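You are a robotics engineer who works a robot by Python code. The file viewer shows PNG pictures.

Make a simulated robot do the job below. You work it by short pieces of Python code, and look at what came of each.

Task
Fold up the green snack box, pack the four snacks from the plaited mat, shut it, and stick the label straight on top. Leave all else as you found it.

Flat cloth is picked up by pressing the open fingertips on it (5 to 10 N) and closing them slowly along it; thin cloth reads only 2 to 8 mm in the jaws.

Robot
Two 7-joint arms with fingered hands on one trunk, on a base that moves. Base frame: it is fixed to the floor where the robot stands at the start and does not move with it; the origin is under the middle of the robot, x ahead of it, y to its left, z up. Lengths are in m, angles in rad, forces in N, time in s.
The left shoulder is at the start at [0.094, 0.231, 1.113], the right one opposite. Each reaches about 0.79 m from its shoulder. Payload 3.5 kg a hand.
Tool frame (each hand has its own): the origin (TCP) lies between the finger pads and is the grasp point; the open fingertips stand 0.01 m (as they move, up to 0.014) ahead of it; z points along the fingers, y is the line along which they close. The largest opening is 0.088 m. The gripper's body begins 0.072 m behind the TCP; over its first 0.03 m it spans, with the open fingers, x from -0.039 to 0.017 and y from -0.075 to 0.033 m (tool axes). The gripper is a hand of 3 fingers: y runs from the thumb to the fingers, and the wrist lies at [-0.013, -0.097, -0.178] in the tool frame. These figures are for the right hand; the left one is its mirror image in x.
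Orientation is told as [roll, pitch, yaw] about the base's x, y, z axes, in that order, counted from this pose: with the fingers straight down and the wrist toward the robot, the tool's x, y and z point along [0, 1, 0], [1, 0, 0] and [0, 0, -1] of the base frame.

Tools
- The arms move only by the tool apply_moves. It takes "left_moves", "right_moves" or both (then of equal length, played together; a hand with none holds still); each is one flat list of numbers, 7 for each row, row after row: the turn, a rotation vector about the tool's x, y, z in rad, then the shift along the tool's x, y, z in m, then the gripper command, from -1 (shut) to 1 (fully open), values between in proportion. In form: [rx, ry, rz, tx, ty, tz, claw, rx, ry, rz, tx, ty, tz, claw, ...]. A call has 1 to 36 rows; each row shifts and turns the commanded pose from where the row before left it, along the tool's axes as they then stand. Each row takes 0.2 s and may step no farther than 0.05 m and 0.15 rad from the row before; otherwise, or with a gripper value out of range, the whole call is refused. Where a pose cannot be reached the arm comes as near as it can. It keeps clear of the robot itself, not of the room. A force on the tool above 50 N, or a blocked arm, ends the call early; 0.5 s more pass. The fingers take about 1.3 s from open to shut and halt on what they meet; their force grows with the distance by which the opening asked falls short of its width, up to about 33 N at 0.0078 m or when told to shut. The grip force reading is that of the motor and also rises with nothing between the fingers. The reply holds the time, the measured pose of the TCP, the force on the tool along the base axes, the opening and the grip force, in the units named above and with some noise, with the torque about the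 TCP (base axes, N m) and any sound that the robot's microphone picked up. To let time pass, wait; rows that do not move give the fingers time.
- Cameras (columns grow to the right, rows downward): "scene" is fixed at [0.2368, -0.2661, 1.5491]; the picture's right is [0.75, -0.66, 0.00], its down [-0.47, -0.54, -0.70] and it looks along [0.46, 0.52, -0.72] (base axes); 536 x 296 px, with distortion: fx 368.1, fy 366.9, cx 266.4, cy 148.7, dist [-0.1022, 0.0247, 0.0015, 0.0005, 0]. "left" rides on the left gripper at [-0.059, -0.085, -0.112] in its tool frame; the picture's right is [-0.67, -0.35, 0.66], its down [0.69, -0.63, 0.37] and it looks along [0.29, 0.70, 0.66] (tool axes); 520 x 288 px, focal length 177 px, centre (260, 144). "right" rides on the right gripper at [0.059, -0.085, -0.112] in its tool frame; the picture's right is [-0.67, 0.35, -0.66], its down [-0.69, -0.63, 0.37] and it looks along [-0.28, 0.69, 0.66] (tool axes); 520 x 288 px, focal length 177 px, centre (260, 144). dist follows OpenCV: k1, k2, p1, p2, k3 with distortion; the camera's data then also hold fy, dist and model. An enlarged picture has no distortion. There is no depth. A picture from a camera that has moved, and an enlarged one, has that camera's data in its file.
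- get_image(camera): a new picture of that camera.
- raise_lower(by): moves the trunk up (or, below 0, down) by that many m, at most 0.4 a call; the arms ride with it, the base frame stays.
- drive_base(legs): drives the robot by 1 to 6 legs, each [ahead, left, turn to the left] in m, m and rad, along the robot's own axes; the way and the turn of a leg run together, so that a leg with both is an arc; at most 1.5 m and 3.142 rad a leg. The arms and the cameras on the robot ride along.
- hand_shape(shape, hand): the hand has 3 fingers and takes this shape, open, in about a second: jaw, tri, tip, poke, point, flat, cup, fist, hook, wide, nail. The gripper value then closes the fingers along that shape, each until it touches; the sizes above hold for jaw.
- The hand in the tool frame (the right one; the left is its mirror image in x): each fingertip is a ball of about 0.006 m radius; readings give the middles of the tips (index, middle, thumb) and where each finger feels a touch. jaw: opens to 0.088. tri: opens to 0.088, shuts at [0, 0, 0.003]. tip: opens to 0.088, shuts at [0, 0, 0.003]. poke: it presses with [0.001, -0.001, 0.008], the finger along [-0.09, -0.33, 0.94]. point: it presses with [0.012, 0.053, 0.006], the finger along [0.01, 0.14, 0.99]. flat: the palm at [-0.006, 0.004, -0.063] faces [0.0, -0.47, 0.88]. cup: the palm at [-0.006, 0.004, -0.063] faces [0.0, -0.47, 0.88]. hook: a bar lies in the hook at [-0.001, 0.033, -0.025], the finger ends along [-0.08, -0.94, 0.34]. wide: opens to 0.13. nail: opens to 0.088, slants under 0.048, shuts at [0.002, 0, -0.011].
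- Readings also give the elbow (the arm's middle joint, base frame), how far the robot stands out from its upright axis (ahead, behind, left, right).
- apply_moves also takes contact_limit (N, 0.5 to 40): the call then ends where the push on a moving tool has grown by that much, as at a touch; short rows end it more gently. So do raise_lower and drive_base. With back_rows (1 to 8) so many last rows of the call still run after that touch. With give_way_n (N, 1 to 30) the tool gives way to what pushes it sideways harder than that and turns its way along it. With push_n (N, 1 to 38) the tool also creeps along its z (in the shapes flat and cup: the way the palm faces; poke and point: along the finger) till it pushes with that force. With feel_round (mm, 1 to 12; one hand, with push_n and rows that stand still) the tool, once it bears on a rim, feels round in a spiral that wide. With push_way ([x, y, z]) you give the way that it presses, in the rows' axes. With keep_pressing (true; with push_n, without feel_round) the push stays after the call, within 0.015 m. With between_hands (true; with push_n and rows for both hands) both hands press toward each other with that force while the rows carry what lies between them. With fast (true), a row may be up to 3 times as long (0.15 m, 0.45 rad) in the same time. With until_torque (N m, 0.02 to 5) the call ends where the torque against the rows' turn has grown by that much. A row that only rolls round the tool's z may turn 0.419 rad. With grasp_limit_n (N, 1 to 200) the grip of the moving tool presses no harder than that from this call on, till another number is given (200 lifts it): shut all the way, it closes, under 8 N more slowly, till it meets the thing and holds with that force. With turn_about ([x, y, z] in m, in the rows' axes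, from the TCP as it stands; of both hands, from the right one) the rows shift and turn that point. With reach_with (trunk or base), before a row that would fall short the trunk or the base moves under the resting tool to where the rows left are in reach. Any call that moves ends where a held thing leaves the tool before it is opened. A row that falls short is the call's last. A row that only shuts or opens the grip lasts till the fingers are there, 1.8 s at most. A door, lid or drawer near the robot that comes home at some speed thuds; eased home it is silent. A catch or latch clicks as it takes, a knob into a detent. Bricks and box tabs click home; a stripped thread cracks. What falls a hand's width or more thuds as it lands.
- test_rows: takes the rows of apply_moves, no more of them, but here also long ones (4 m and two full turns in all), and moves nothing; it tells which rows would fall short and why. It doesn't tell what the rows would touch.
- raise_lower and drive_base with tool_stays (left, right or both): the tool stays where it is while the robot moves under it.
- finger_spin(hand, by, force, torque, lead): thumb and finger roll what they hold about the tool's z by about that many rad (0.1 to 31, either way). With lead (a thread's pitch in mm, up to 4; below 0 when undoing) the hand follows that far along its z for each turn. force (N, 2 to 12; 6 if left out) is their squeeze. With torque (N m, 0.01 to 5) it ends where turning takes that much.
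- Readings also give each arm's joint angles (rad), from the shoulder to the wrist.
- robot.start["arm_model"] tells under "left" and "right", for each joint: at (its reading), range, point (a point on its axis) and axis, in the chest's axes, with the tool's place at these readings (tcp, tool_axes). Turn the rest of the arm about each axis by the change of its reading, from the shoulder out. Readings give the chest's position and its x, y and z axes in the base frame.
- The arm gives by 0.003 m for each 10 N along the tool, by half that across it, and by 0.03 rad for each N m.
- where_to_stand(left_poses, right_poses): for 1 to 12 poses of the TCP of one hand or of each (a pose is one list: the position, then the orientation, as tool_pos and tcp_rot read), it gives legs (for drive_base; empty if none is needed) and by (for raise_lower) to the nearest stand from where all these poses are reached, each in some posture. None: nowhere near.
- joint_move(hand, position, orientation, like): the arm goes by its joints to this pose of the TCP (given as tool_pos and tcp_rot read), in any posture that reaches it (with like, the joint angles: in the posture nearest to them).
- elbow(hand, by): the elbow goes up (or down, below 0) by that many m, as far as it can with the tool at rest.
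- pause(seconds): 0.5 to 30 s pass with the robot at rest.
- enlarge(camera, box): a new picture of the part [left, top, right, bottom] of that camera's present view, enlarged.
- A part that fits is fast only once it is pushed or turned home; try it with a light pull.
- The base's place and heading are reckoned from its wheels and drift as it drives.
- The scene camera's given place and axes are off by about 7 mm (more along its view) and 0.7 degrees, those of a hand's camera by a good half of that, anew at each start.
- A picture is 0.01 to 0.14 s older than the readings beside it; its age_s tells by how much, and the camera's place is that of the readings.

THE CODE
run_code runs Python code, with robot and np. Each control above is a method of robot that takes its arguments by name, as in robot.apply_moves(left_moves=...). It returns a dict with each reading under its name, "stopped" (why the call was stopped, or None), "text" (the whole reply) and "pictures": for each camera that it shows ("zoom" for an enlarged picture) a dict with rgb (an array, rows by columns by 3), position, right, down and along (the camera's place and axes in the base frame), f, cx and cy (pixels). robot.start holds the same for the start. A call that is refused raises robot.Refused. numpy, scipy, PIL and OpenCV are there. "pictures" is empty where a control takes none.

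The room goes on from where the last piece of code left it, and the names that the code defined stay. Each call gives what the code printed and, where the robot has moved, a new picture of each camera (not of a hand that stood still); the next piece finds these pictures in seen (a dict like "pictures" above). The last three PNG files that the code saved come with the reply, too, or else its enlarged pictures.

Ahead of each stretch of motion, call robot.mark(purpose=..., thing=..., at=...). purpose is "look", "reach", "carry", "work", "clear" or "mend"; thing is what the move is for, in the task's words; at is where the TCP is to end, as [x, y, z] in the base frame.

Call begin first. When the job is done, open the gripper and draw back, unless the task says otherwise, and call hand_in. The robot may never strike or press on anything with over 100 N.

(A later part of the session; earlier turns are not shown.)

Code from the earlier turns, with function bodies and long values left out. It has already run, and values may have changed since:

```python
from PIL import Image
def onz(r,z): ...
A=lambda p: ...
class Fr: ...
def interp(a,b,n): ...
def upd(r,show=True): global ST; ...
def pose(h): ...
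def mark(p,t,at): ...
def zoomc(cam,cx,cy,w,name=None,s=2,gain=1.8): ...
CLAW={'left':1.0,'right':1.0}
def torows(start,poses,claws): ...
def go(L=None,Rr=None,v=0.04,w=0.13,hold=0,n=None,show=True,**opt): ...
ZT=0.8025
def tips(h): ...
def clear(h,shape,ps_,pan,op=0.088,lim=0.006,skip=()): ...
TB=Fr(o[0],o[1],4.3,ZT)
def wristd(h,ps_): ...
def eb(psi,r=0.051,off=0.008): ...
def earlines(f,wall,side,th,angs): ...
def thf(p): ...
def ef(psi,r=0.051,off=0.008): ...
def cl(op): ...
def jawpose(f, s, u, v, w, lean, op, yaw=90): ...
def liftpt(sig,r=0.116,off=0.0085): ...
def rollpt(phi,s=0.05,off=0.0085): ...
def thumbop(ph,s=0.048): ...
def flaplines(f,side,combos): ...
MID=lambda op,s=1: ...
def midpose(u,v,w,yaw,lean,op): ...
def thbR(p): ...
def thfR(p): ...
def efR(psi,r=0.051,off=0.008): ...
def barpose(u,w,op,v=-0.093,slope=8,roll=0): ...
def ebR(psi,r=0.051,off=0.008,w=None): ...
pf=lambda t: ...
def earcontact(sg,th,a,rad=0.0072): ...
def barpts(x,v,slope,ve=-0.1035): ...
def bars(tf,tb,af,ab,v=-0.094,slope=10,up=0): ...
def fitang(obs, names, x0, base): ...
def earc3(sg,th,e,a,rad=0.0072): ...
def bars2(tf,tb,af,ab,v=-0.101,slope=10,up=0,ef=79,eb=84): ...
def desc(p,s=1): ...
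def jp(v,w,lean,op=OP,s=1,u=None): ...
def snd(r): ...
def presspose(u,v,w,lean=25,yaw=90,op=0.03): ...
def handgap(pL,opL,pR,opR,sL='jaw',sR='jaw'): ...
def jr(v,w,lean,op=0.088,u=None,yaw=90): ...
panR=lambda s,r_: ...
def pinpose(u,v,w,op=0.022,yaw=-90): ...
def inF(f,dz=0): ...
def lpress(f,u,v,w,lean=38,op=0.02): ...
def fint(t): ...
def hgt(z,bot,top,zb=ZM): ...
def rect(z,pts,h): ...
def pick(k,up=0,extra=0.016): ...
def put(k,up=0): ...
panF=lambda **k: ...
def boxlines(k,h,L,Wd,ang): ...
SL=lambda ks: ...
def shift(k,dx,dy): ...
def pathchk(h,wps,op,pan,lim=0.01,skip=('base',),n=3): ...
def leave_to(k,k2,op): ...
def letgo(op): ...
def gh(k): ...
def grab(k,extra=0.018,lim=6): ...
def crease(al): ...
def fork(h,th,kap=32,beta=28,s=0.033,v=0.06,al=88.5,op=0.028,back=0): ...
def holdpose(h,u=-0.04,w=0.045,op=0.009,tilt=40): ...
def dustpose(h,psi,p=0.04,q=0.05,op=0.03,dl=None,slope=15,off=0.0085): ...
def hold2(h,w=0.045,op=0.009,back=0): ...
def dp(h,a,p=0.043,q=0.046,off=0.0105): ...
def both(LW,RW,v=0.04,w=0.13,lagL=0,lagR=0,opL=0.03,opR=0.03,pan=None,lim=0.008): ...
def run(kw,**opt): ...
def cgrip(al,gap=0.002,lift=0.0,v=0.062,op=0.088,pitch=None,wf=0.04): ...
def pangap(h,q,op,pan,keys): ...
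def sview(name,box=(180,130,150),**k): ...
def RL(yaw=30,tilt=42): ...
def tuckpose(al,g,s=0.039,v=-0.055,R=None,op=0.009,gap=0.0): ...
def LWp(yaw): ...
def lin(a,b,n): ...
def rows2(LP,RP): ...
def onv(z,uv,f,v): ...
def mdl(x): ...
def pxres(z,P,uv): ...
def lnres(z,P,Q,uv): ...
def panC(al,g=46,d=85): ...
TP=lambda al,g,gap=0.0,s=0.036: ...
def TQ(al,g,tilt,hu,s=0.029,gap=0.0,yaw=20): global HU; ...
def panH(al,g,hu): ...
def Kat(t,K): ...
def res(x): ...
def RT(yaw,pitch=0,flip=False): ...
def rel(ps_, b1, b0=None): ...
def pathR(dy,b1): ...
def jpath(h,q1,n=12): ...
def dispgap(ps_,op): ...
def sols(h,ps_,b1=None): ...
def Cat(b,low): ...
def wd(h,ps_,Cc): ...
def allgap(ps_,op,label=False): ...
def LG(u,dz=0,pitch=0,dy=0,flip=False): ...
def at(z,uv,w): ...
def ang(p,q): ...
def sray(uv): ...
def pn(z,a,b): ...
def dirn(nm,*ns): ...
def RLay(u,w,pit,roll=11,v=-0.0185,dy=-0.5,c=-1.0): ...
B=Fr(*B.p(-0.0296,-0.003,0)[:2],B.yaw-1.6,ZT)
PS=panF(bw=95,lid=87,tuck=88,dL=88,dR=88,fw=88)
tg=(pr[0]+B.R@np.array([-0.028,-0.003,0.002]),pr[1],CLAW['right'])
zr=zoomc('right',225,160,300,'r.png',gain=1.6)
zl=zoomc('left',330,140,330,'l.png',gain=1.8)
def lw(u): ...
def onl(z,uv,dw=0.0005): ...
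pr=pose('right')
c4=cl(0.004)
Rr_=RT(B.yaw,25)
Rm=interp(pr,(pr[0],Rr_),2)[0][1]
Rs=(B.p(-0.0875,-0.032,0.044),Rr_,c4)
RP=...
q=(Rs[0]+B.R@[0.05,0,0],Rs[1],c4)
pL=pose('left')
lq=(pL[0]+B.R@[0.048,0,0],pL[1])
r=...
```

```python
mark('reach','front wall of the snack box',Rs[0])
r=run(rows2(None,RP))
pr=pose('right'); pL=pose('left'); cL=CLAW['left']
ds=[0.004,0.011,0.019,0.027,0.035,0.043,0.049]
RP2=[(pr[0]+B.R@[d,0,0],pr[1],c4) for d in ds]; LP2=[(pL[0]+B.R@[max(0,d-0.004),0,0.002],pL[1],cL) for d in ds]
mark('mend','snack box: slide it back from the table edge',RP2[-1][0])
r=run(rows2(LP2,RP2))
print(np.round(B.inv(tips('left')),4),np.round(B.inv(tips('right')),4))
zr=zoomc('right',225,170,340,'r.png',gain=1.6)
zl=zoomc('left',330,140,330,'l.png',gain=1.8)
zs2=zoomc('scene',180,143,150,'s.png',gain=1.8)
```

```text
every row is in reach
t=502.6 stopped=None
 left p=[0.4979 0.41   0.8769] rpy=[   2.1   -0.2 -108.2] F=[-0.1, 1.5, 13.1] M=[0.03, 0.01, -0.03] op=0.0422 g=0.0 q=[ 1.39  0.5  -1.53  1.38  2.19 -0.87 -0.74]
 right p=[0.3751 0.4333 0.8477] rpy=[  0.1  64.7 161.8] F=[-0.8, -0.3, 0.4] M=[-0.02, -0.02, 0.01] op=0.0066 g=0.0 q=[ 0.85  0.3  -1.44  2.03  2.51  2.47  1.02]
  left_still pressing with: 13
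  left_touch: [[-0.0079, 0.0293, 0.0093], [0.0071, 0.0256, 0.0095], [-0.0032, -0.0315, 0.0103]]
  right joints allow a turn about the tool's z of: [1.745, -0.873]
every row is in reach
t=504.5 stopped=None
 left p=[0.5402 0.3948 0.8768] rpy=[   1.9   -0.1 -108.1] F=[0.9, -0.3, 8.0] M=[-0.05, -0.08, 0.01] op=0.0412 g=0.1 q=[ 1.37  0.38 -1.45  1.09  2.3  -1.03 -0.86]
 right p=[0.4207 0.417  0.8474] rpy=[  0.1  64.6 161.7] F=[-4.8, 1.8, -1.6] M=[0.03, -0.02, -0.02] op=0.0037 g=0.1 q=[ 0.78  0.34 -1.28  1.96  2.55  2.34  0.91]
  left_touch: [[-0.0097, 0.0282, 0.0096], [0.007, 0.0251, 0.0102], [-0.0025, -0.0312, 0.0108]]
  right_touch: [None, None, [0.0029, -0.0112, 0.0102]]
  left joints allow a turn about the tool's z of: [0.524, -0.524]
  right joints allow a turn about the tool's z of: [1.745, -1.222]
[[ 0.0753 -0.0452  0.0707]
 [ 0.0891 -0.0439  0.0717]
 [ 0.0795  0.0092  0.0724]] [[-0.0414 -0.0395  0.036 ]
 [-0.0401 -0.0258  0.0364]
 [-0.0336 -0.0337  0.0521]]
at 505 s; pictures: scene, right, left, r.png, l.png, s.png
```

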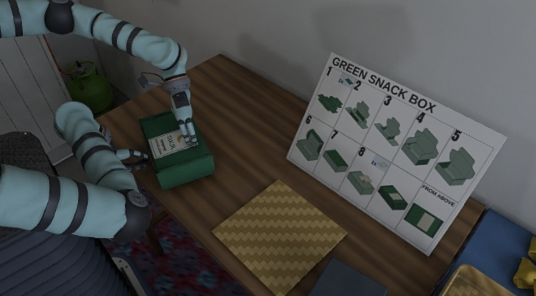

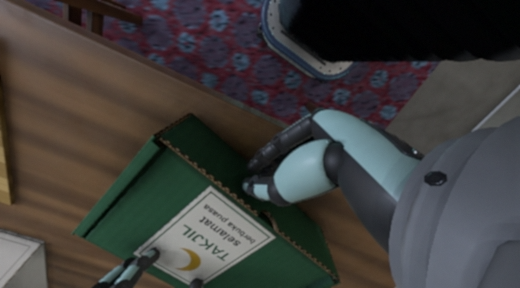

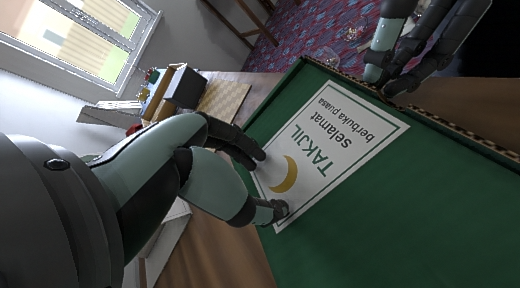

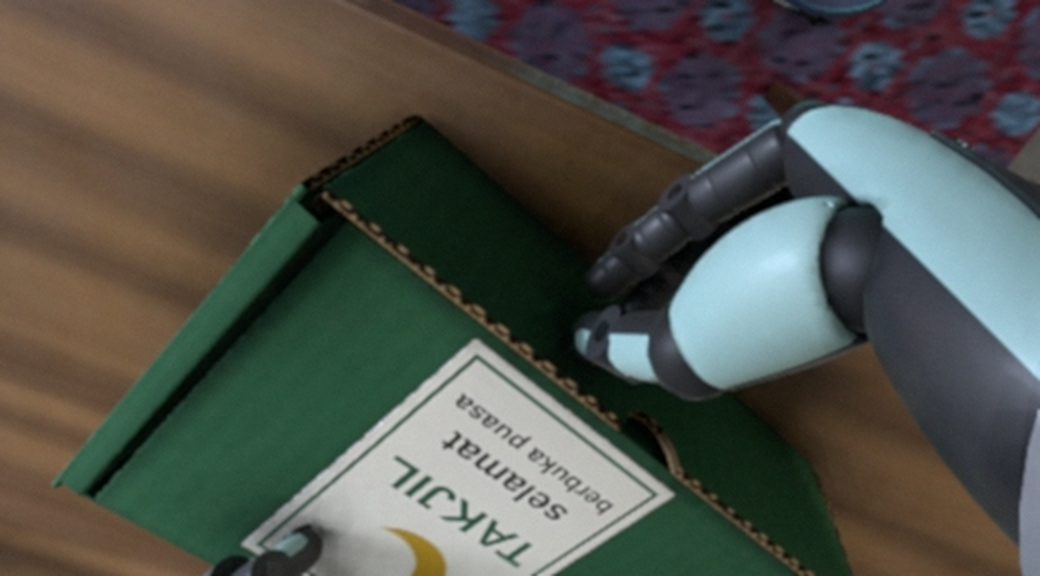

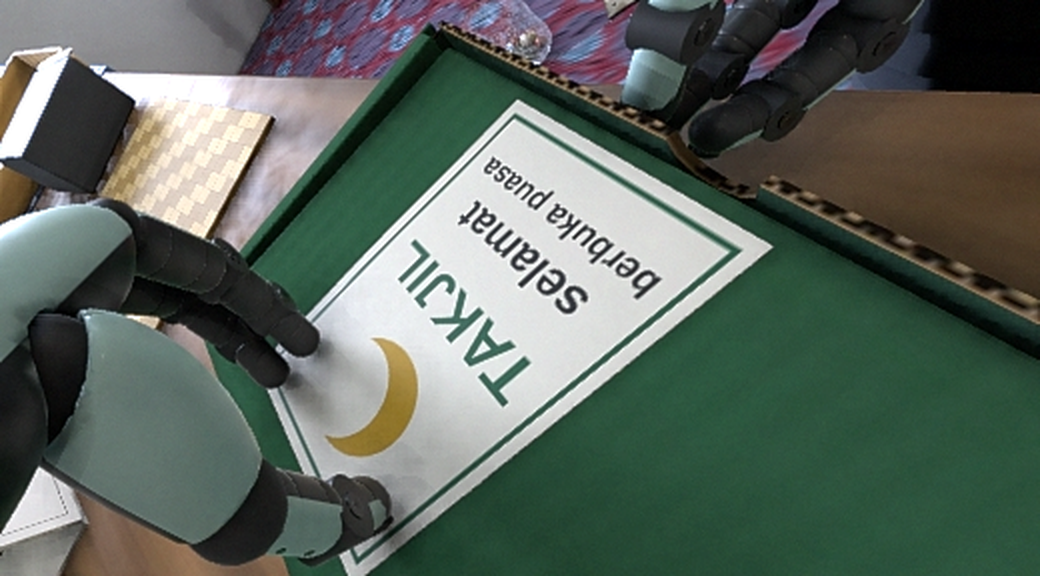

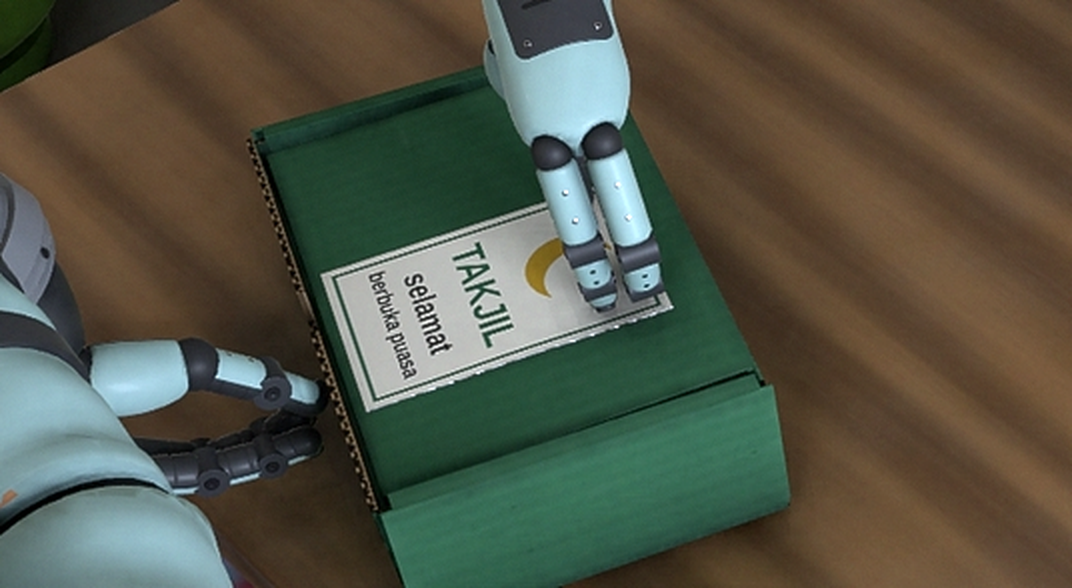

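```python
B=Fr(*B.p(0.0445,-0.001,0)[:2],B.yaw,ZT)
P={k:onl(zl,uv) for k,uv in dict(nR=(518,99),nL=(774,246),fL=(356,574),lidFR=(447,47),lidF=(1036,357)).items()}; print({k:np.round(v[:2],4).tolist() for k,v in P.items()})
pL=pose('left'); p0=B.inv(pL[0]); print(np.round(p0,4))
vL=(P['nR'][1]+P['nL'][1])/2; uN=(P['nR'][0]+P['nL'][0])/2; print(vL,uN)
us=np.linspace(p0[0],uN+0.013,10)[1:]
LP=[(B.p(u,p0[1]+(vL+0.0015-p0[1])*(i+1)/9,p0[2]+0.0005-0.045*(p0[0]-u)),pL[1],cL) for i,u in enumerate(us)]; LP+=[LP[-1]]*2
print(handgap(LP[-1],0.042,pose('right'),0.004))
kw=rows2(LP,None)
mark('work','label: rub it on',LP[-1][0])
r=run(kw,push_n=6,push_way=list(map(float,pL[1].T@[0,0,-1.])),keep_pressing=True)
print(np.round(B.inv(tips('left')),4),np.round(B.inv(tips('right')),4))
zr=zoomc('right',200,200,260,'r.png',gain=1.6)
zs2=zoomc('scene',180,143,130,'s.png',gain=1.8)
```

```text
{'nR': [-0.0585, -0.0558], 'nL': [-0.0598, 0.0196], 'fL': [0.051, 0.0203], 'lidFR': [-0.0608, -0.0967], 'lidF': [-0.0649, 0.054]}
[ 0.0354 -0.017   0.0743]
-0.018119653309269797 -0.05911968098009443
idxtip-thumbtip 21
every row is in reach
t=506.9 stopped=None
 left p=[0.463 0.42  0.874] rpy=[   2.2   -0.2 -108.1] F=[1.8, -0.9, 4.8] M=[-0.13, 0.01, 0.02] op=0.0421 g=0.1 q=[ 1.37  0.58 -1.56  1.57  2.04 -0.79 -0.61]
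 right p=[0.4224 0.4167 0.8462] rpy=[  0.1  64.7 161.6] F=[-1.3, 0.7, 0.0] M=[-0.01, 0.0, -0.01] op=0.0045 g=0.2 q=[ 0.78  0.34 -1.29  1.96  2.55  2.34  0.91]
  left_mean force: [1.11, -0.8, 5.28]
  left_still pressing with: 6
  left_touch: [None, [0.0062, 0.0253, 0.0102], [-0.0029, -0.0313, 0.0102]]
  right_mean force: [-1.73, 0.62, 0.82]
  right_touch: [None, None, [0.0026, -0.0135, 0.0094]]
  left joints allow a turn about the tool's z of: [3.665, -0.175]
[[-0.0504 -0.0443  0.0679]
 [-0.0366 -0.043   0.0689]
 [-0.046   0.0111  0.0696]] [[-0.0841 -0.0382  0.0348]
 [-0.0829 -0.0245  0.0352]
 [-0.0765 -0.0332  0.0519]]
at 507 s; pictures: scene, left, r.png, s.png
```

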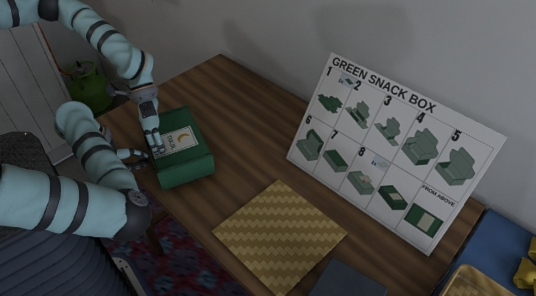

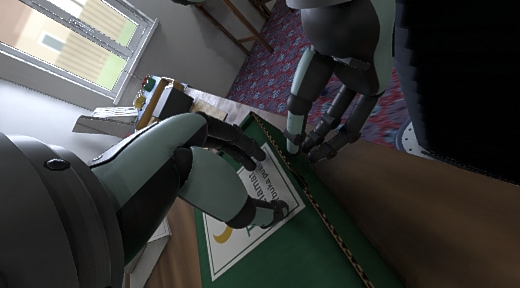

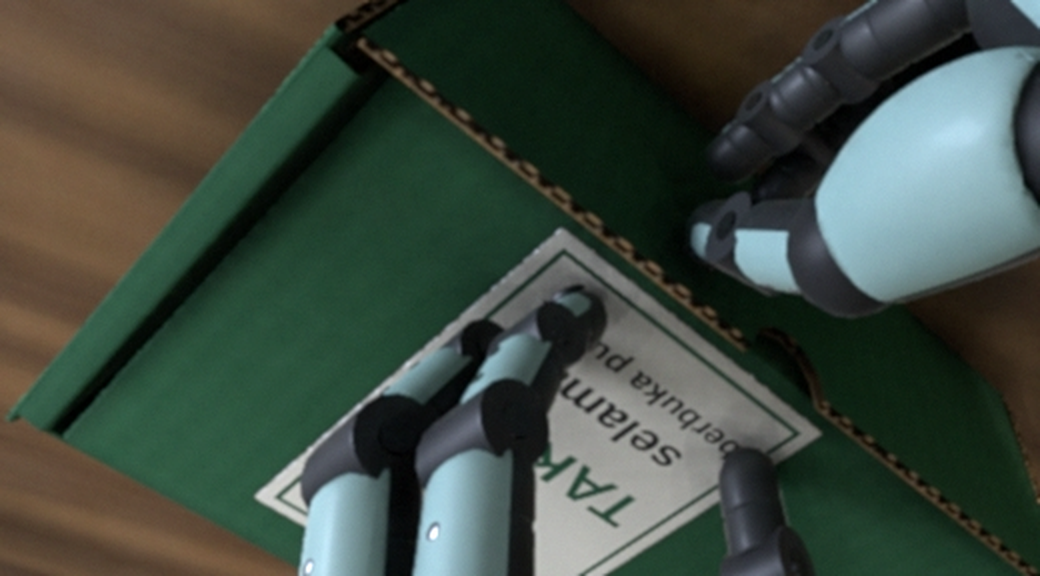

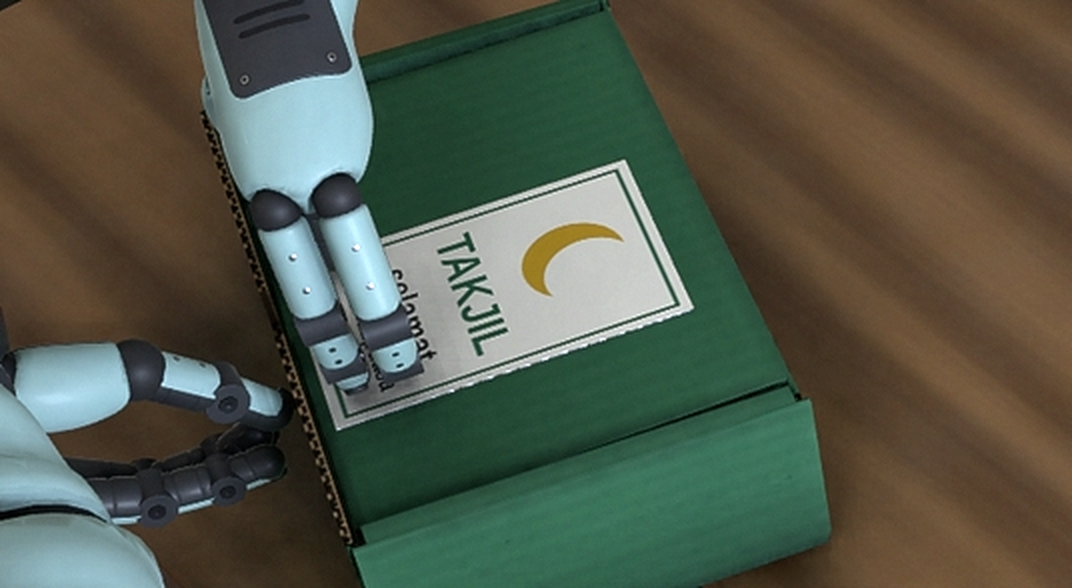

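```python
pL=pose('left'); p0=B.inv(pL[0]); c8=cl(0.008)
LP=[(B.p(p0[0],p0[1],p0[2]+0.005),pL[1],cL),(B.p(p0[0]-0.001,vL,p0[2]+0.006),pL[1],cl(0.027)),(B.p(p0[0]-0.002,vL,p0[2]+0.006),pL[1],cl(0.012)),(B.p(p0[0]-0.003,vL,p0[2]+0.004),pL[1],c8),(B.p(p0[0]-0.003,vL,p0[2]+0.0005),pL[1],c8)]
mark('work','label: rub it on',B.p(0.04,vL,0.075))
r=run(rows2(LP,None)); print(np.round(B.inv(tips('left')),4))
pL=pose('left'); p0=B.inv(pL[0])
us=[p0[0]]*3+list(np.linspace(p0[0],0.041,10)[1:])+[0.041]
LP=[(B.p(u,vL,p0[2]+0.042*(u-p0[0])),pL[1],c8) for u in us]
r=run(rows2(LP,None),push_n=7,push_way=list(map(float,pL[1].T@[0,0,-1.])))
print(np.round(B.inv(tips('left')),4))
zl=zoomc('left',330,140,330,'l.png',gain=1.8)
zs2=zoomc('scene',180,143,130,'s.png',gain=1.8)
```

```text
every row is in reach
t=508.4 stopped=None
 left p=[0.459  0.4215 0.8733] rpy=[   2.     0.1 -108.1] F=[-0.3, 0.3, 4.9] M=[0.04, 0.03, 0.01] op=0.0084 g=5.8 q=[ 1.37  0.58 -1.56  1.58  2.03 -0.78 -0.59]
 right p=[0.4228 0.4164 0.846 ] rpy=[  0.2  64.7 161.9] F=[0.2, -0.5, 0.8] M=[-0.04, -0.01, 0.02] op=0.0036 g=0.1 q=[ 0.78  0.34 -1.28  1.96  2.55  2.34  0.91]
  left_touch: [[-0.0093, 0.0086, 0.0097], [0.0063, 0.0077, 0.0101], [-0.0024, -0.0126, 0.0097]]
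  left joints allow a turn about the tool's z of: [3.491, -0.175]
[[-0.0555 -0.0248  0.067 ]
 [-0.0407 -0.0261  0.0688]
 [-0.0507 -0.0074  0.0685]]
every row is in reach
t=509.2 stopped=stopped in row 2 (left hand): the held thing left the tool; the commanded pose is now the measured one
 left p=[0.459  0.4217 0.8737] rpy=[   1.9    0.  -108.1] F=[-0.6, -0.1, 4.9] M=[-0.01, 0.06, -0.04] op=0.0078 g=0.0 q=[ 1.37  0.58 -1.56  1.58  2.03 -0.78 -0.59]
 right p=[0.4228 0.4165 0.846 ] rpy=[  0.2  64.7 161.9] F=[0.5, 0.4, 0.2] M=[-0.03, -0.01, 0.01] op=0.0036 g=0.1 q=[ 0.78  0.34 -1.28  1.96  2.55  2.34  0.91]
  left_touch: [[-0.0074, 0.0095, 0.01], None, [-0.0024, -0.0142, 0.0106]]
  left joints allow a turn about the tool's z of: [3.491, -0.175]
  stopped in row 2 (left hand): the held thing left the tool; the commanded pose is now the measured one
[[-0.0555 -0.0271  0.0668]
 [-0.0404 -0.0269  0.0691]
 [-0.0495 -0.0061  0.0685]]
at 509 s; pictures: scene, left, l.png, s.png
```

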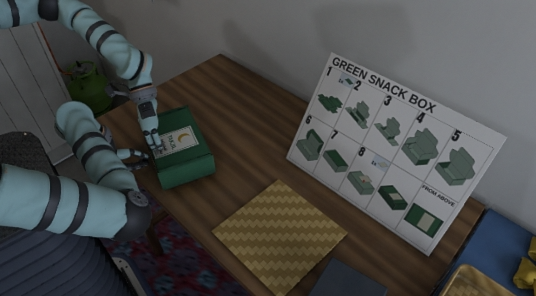

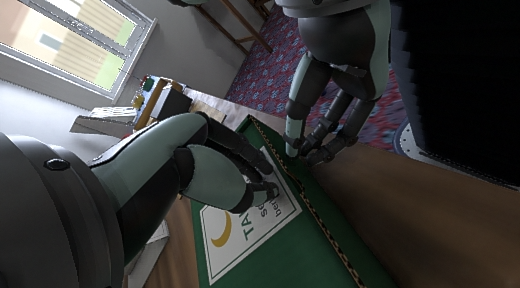

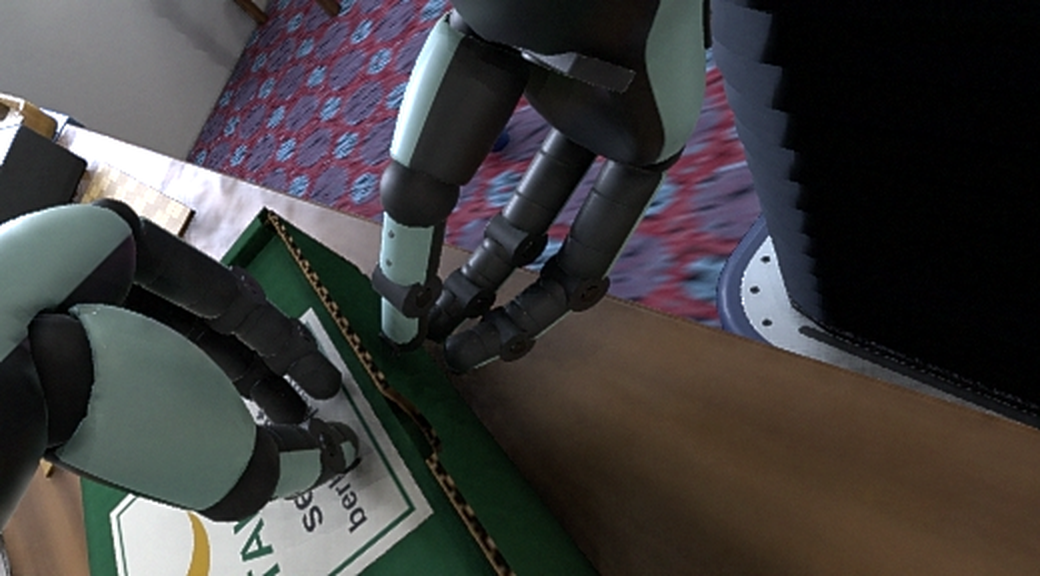

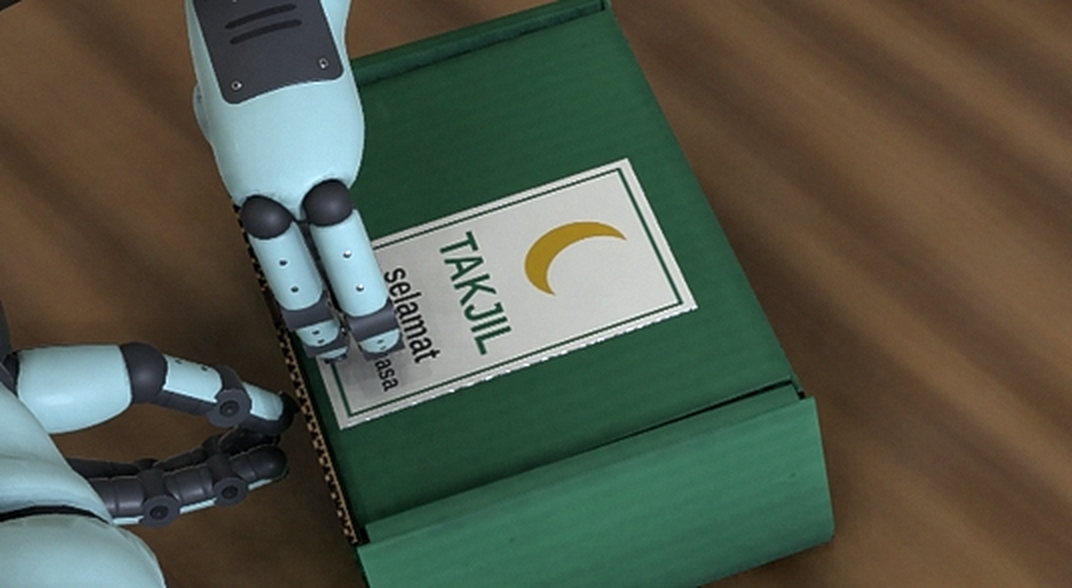

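```python
pL=pose('left'); p0=B.inv(pL[0])
us=[p0[0]]+list(np.linspace(p0[0],0.042,10)[1:])+[0.042]
LP=[(B.p(u,vL,p0[2]+0.042*(u-p0[0])),pL[1],c8) for u in us]
mark('work','label: rub it on',LP[-1][0])
r=run(rows2(LP,None),push_n=7,push_way=list(map(float,pL[1].T@[0,0,-1.])))
print(np.round(B.inv(tips('left')),4))
zl=zoomc('left',330,140,330,'l.png',gain=1.8)
zs2=zoomc('scene',180,143,130,'s.png',gain=1.8)
```

```text
every row is in reach
t=511.8 stopped=None
 left p=[0.5454 0.3908 0.8775] rpy=[   1.9    0.1 -108.1] F=[-2.6, 0.6, 10.3] M=[0.07, 0.06, 0.03] op=0.0072 g=0.0 q=[ 1.35  0.34 -1.4   1.03  2.28 -1.08 -0.85]
 right p=[0.4222 0.4167 0.8463] rpy=[  0.2  64.7 161.9] F=[0.0, -0.1, 0.7] M=[0.02, 0.02, -0.03] op=0.0036 g=0.1 q=[ 0.78  0.34 -1.28  1.96  2.55  2.34  0.91]
  left_touch: [[-0.0084, 0.0107, 0.0096], None, [-0.0037, -0.0134, 0.0106]]
  left joints allow a turn about the tool's z of: [0.524, -0.524]
[[ 0.0363 -0.0295  0.0706]
 [ 0.0513 -0.0294  0.0729]
 [ 0.0409 -0.0099  0.0716]]
at 512 s; pictures: scene, left, l.png, s.png
```

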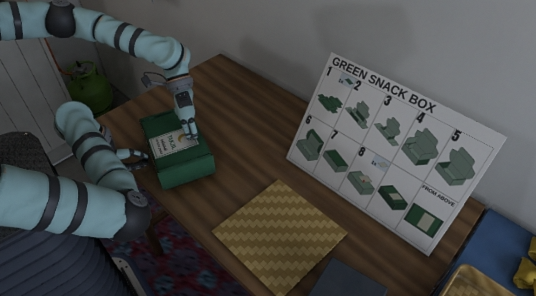

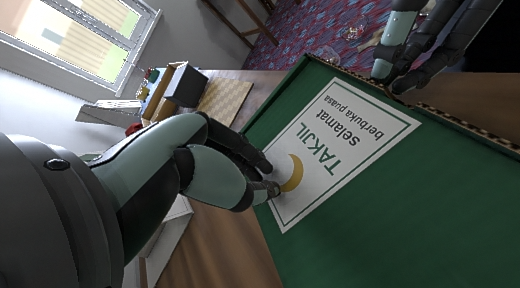

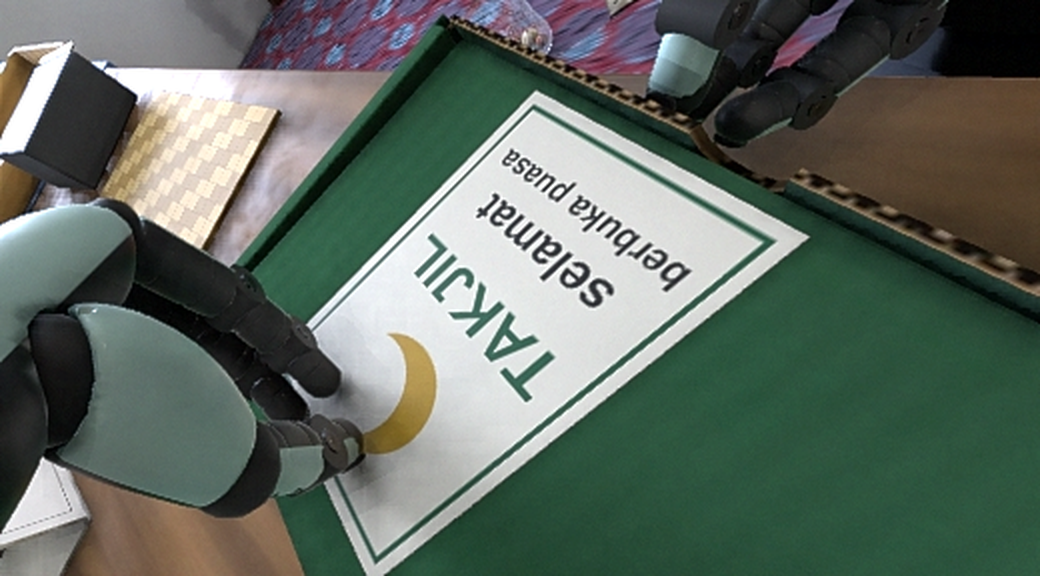

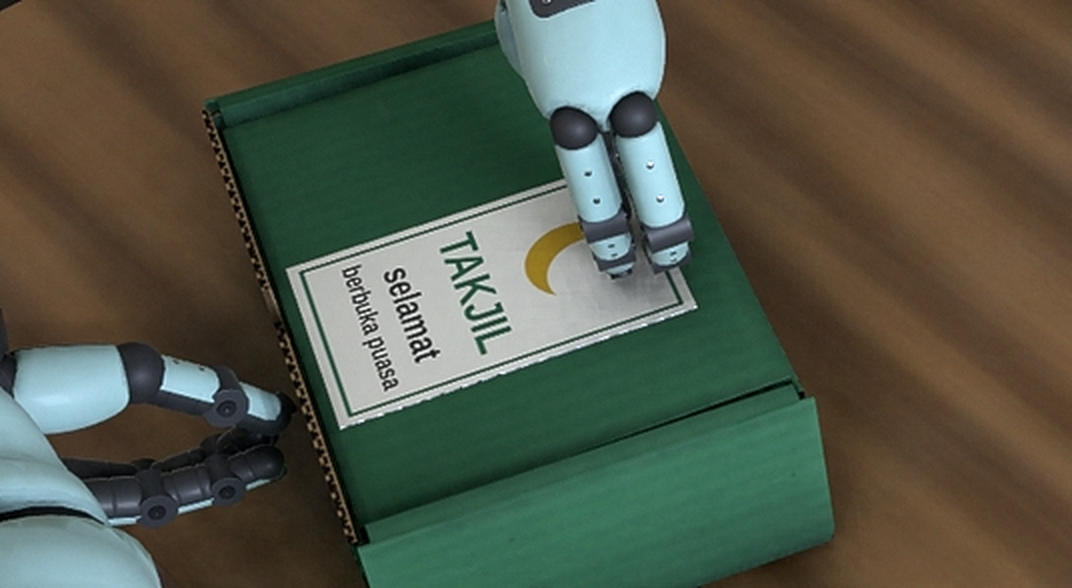

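```python
pL=pose('left'); pr=pose('right')
LW=[(pL[0]+[0,0.003,0.025],pL[1],cl(0.015)),(pL[0]+[-0.02,0.08,0.085],pL[1],cl(0.06)),(np.array([0.47,0.61,1.0]),RL(10,10),1.0)]
RW=[(pr[0]+B.R@[-0.022,-0.004,0.012],pr[1],cl(0.006)),(pr[0]+B.R@[-0.03,-0.04,0.065],RT(B.yaw+4,28),cl(0.03)),(np.array([0.385,0.30,0.96]),RT(-8,33),cl(0.07)),(np.array([0.39,0.22,0.98]),RT(-4,35),1.0)]
PS=panF(bw=93,lid=89,tuck=88,dL=88,dR=88,fw=90)
kw=both(LW,RW,v=0.025,w=0.1,pan=PS,lim=0.012)
```

```text
0 idxtip-thumbtip 123 |  | 
1 idxtip-thumbtip 119 |  | 
2 idx-thumbtip 115 |  | 
3 idx-thumbtip 114 |  | 
4 idx-thumbtip 118 |  | 
5 idx-thumbtip 131 |  | 
6 idx-thumbtip 152 |  | 
7 idx-thumbtip 180 |  | 
8 idx-cuff 206 |  | 
9 idx-cuff 235 |  | 
10 idx-cuff 268 |  | 
11 idx-cuff 302 |  | 
right hand would fall short: row 8, 9, 10, 11, 12 (row 8: joint 4 at its end (1 is at the shoulder); short by 0.009 m and 0.017 rad; another posture of the arm reaches the last pose; with reach_with the robot looks for a place from which the rows are in reach)
at 512 s; pictures: scene
```

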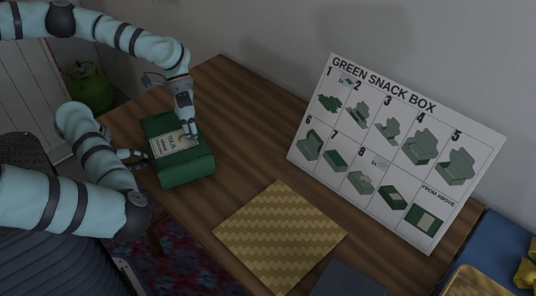

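```python
RW=[(pr[0]+B.R@[-0.022,-0.004,0.012],pr[1],cl(0.006)),(pr[0]+B.R@[-0.022,-0.045,0.07],RT(B.yaw,22),cl(0.03)),(np.array([0.43,0.28,0.955]),RT(B.yaw,16),cl(0.07)),(np.array([0.455,0.19,0.97]),RT(B.yaw,12),1.0)]
kw=both(LW,RW,v=0.025,w=0.1,pan=PS,lim=0.012)
if robot.test_rows(**kw)['text'].startswith('every'):
    mark('clear','snack box',RW[-1][0])
    r=run(kw)
    zs=zoomc('scene',180,148,130,'s.png',gain=1.9)
    zl=zoomc('left',330,140,330,'l.png',gain=2.0)
    zr=zoomc('right',260,144,520,'r.png',gain=1.6)
```

```text
0 idxtip-thumbtip 124 |  | 
1 idxtip-thumbtip 118 |  | 
2 idx-thumbtip 112 |  | 
3 idx-thumbtip 110 |  | 
4 idx-thumbtip 110 |  | 
5 idx-thumbtip 121 |  | 
6 idx-thumbtip 141 |  | 
7 idx-cuff 153 |  | 
8 idx-cuff 169 |  | 
9 idx-cuff 193 |  | 
10 idx-cuff 222 |  | 
11 idx-cuff 255 |  | 
12 idx-cuff 290 |  | 
every row is in reach
t=514.9 stopped=None
 left p=[0.4718 0.609  0.9978] rpy=[ 10.4  -0.1 -98.4] F=[-0.3, 0.3, 0.2] M=[-0.01, -0.01, 0.0] op=0.0823 g=0.1 q=[ 1.31  1.32 -1.34  2.09  2.1  -0.87 -0.61]
 right p=[0.4555 0.1897 0.9714] rpy=[  0.1  77.7 161.7] F=[0.2, 0.1, -0.5] M=[0.0, 0.01, -0.02] op=0.0833 g=0.1 q=[ 0.45  1.01 -0.69  2.46  2.75  2.1   0.66]
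  left joints allow a turn about the tool's z of: [4.014, -0.349]
  right joints allow a turn about the tool's z of: [0.524, -1.745]
at 515 s; pictures: scene, right, left, s.png, l.png, r.png
```

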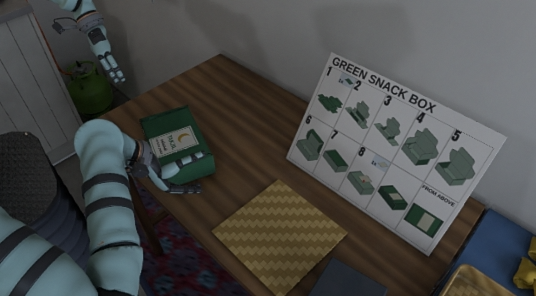

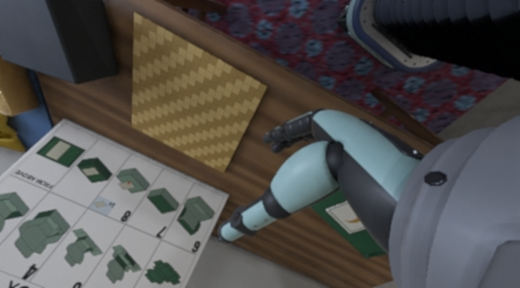

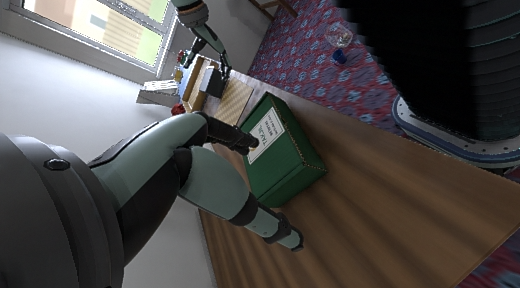

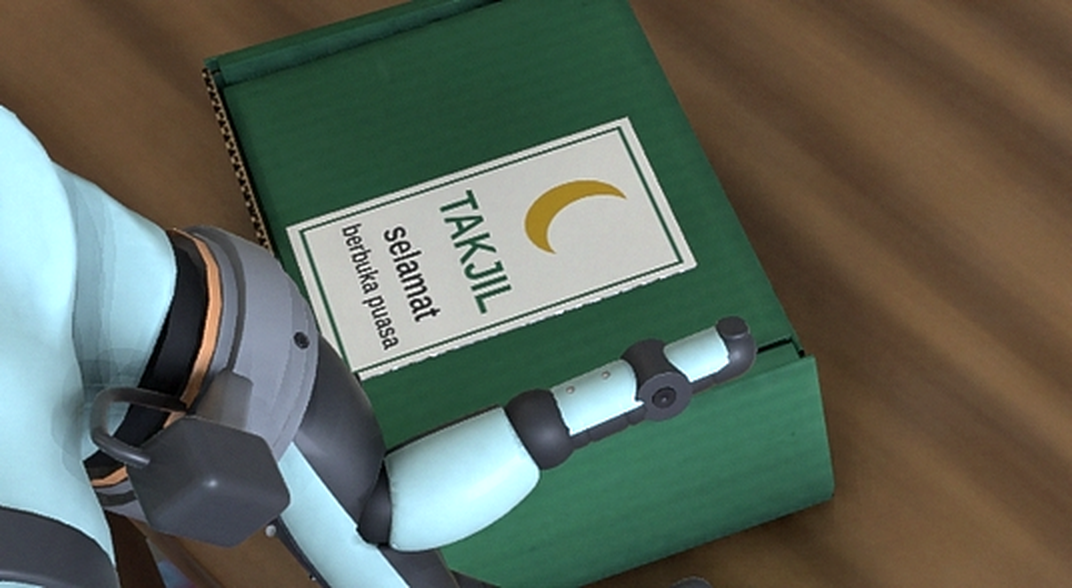

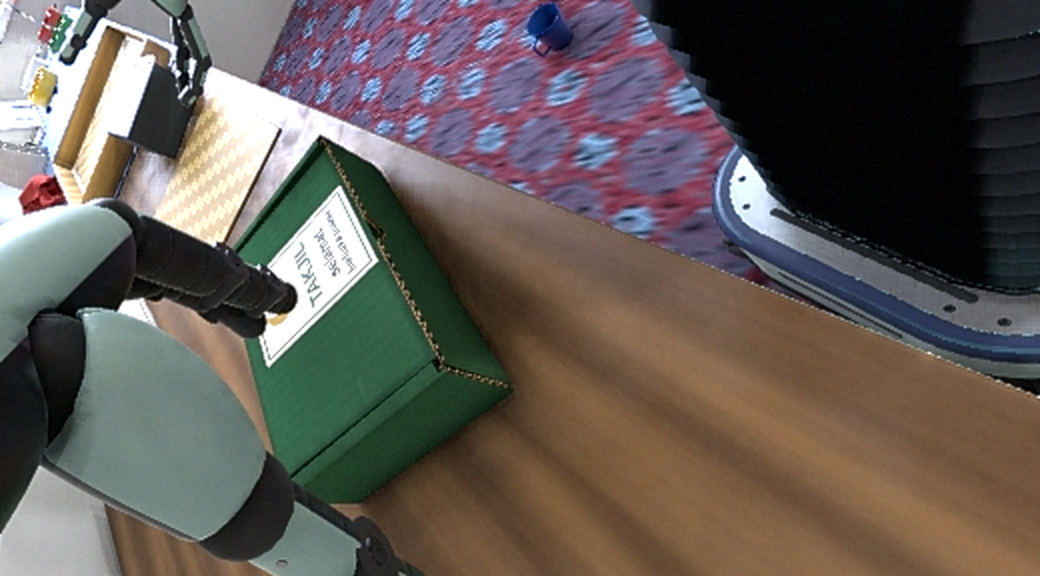

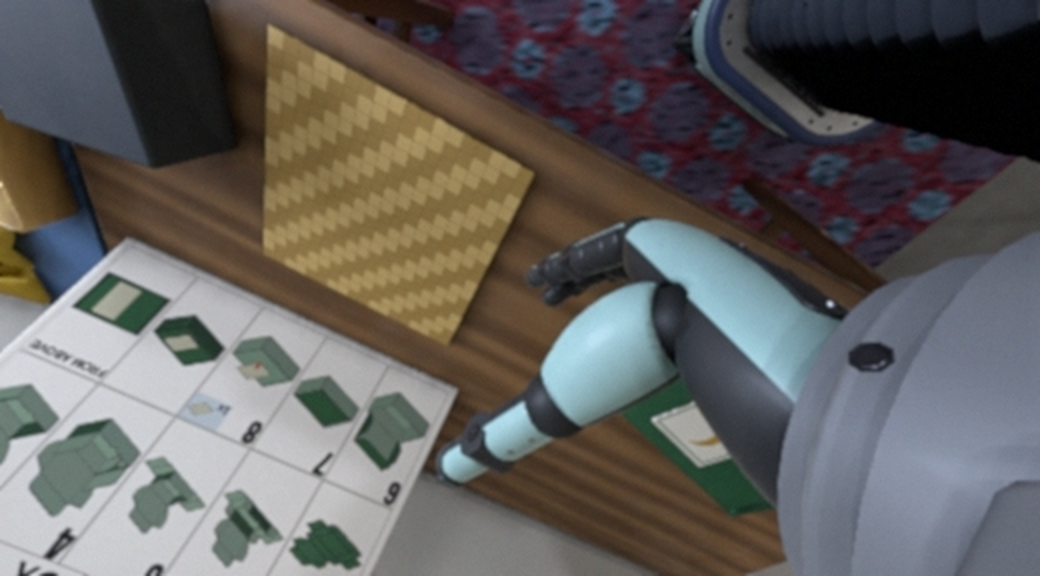

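```python
r=upd(robot.pause(seconds=4),show=False)
z2=zoomc('scene',180,148,130,'s.png',gain=1.9)
print('change',np.abs(z2['rgb'].astype(float)-zs['rgb']).mean(), (np.abs(z2['rgb'].astype(float)-zs['rgb']).max(2)>40).mean())
zsA=A(z2); P=[B.inv(onz(sray(uv),ZT+0.064)) for uv in((286,229),(628,118),(696,266),(360,380),(634,3),(790,336))]
print('label sides',round(ang(P[0],P[1]),1),round(ang(P[3],P[2]),1),'far edge',round(ang(P[2],P[1])-90,1),'lid back',round(ang(P[5],P[4])-90,1))
now=robot.get_image(camera='scene')['pictures']['scene']['rgb']; st=robot.start['pictures']['scene']['rgb']
im=np.clip(np.vstack([st,now])*1.7,0,255).astype(np.uint8); Image.fromarray(im).resize((1072,1184),Image.LANCZOS).save('cmp.png')
zl=zoomc('left',290,150,130,'l.png',gain=2.2)
```

```text
change 1.5217703997021694 0.002931769722814499
label sides 3.7 3.3 far edge 1.0 lid back 0.6
at 519 s; pictures: scene, s.png, cmp.png, l.png
```

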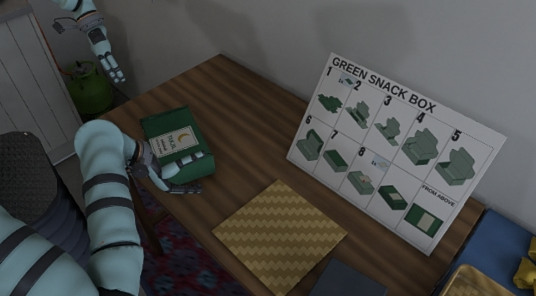

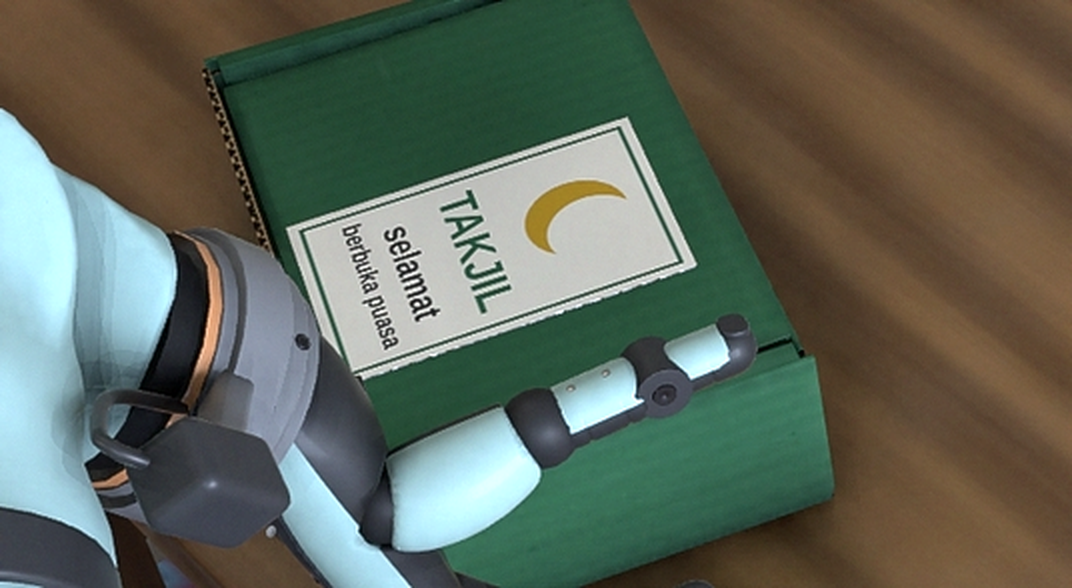

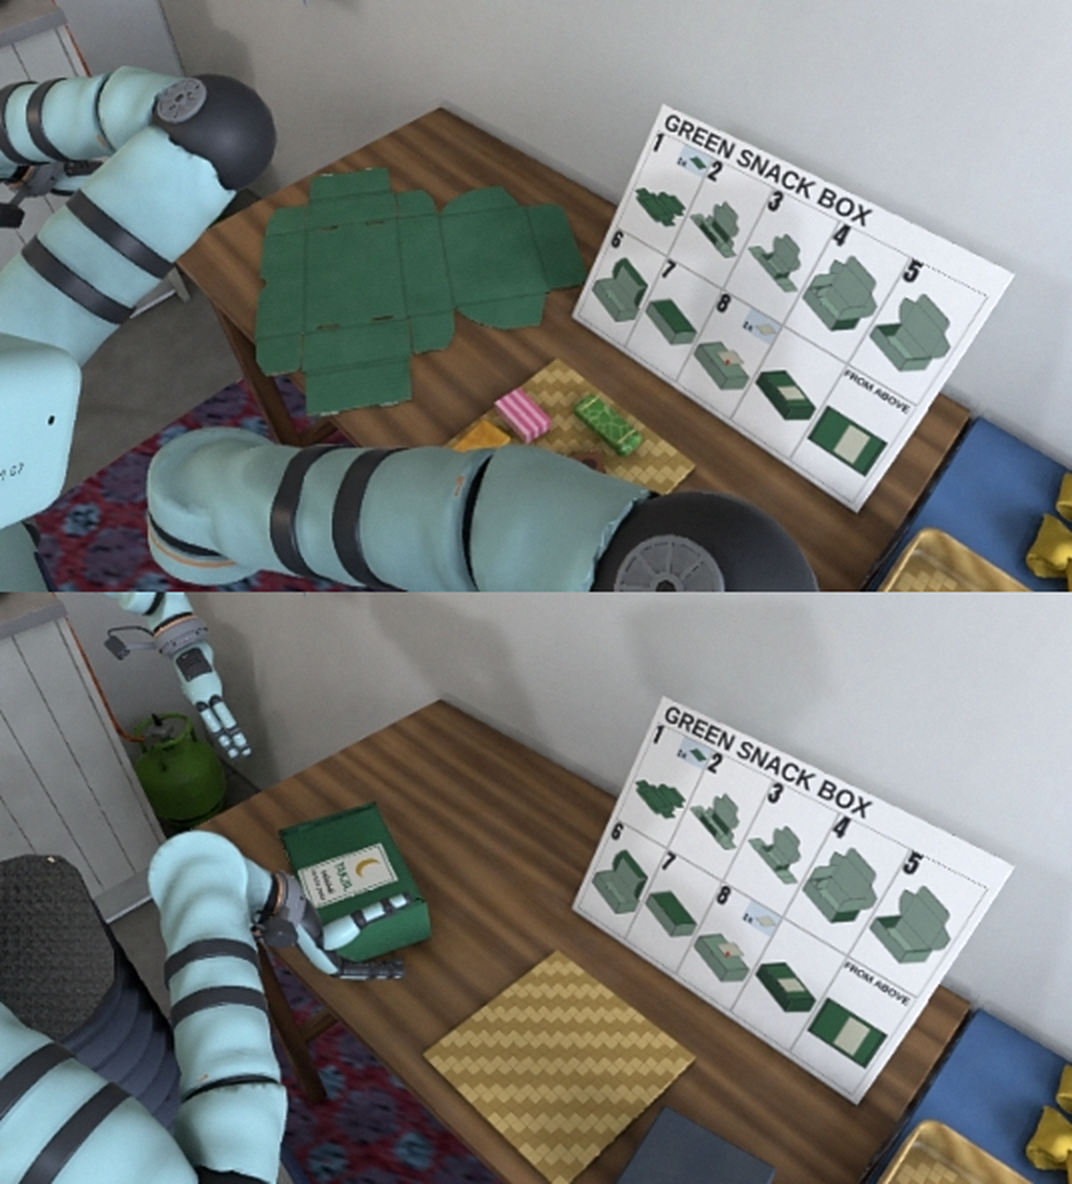

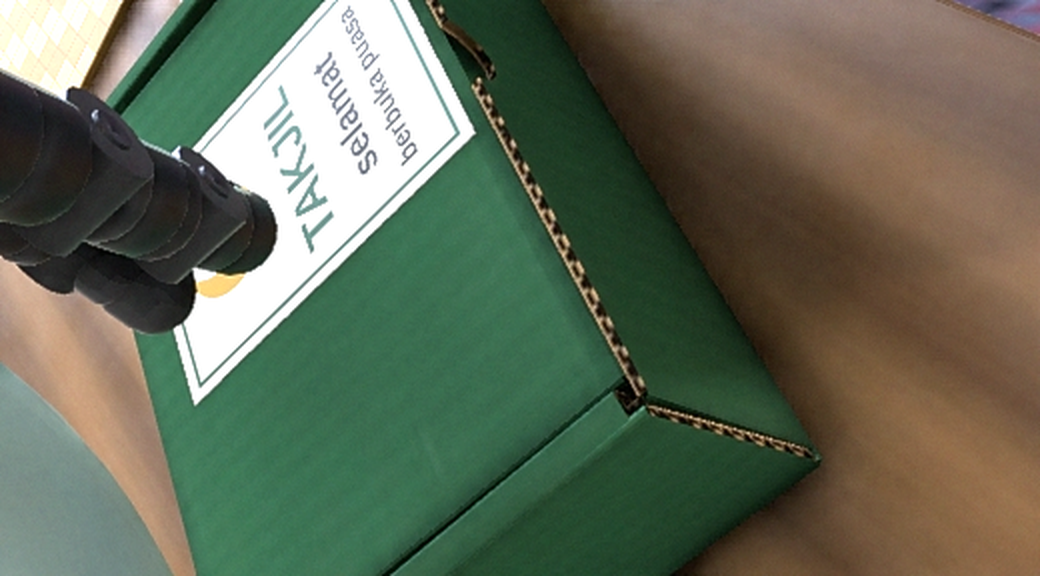

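Request:
hand_in()

```text
Handed in.
```

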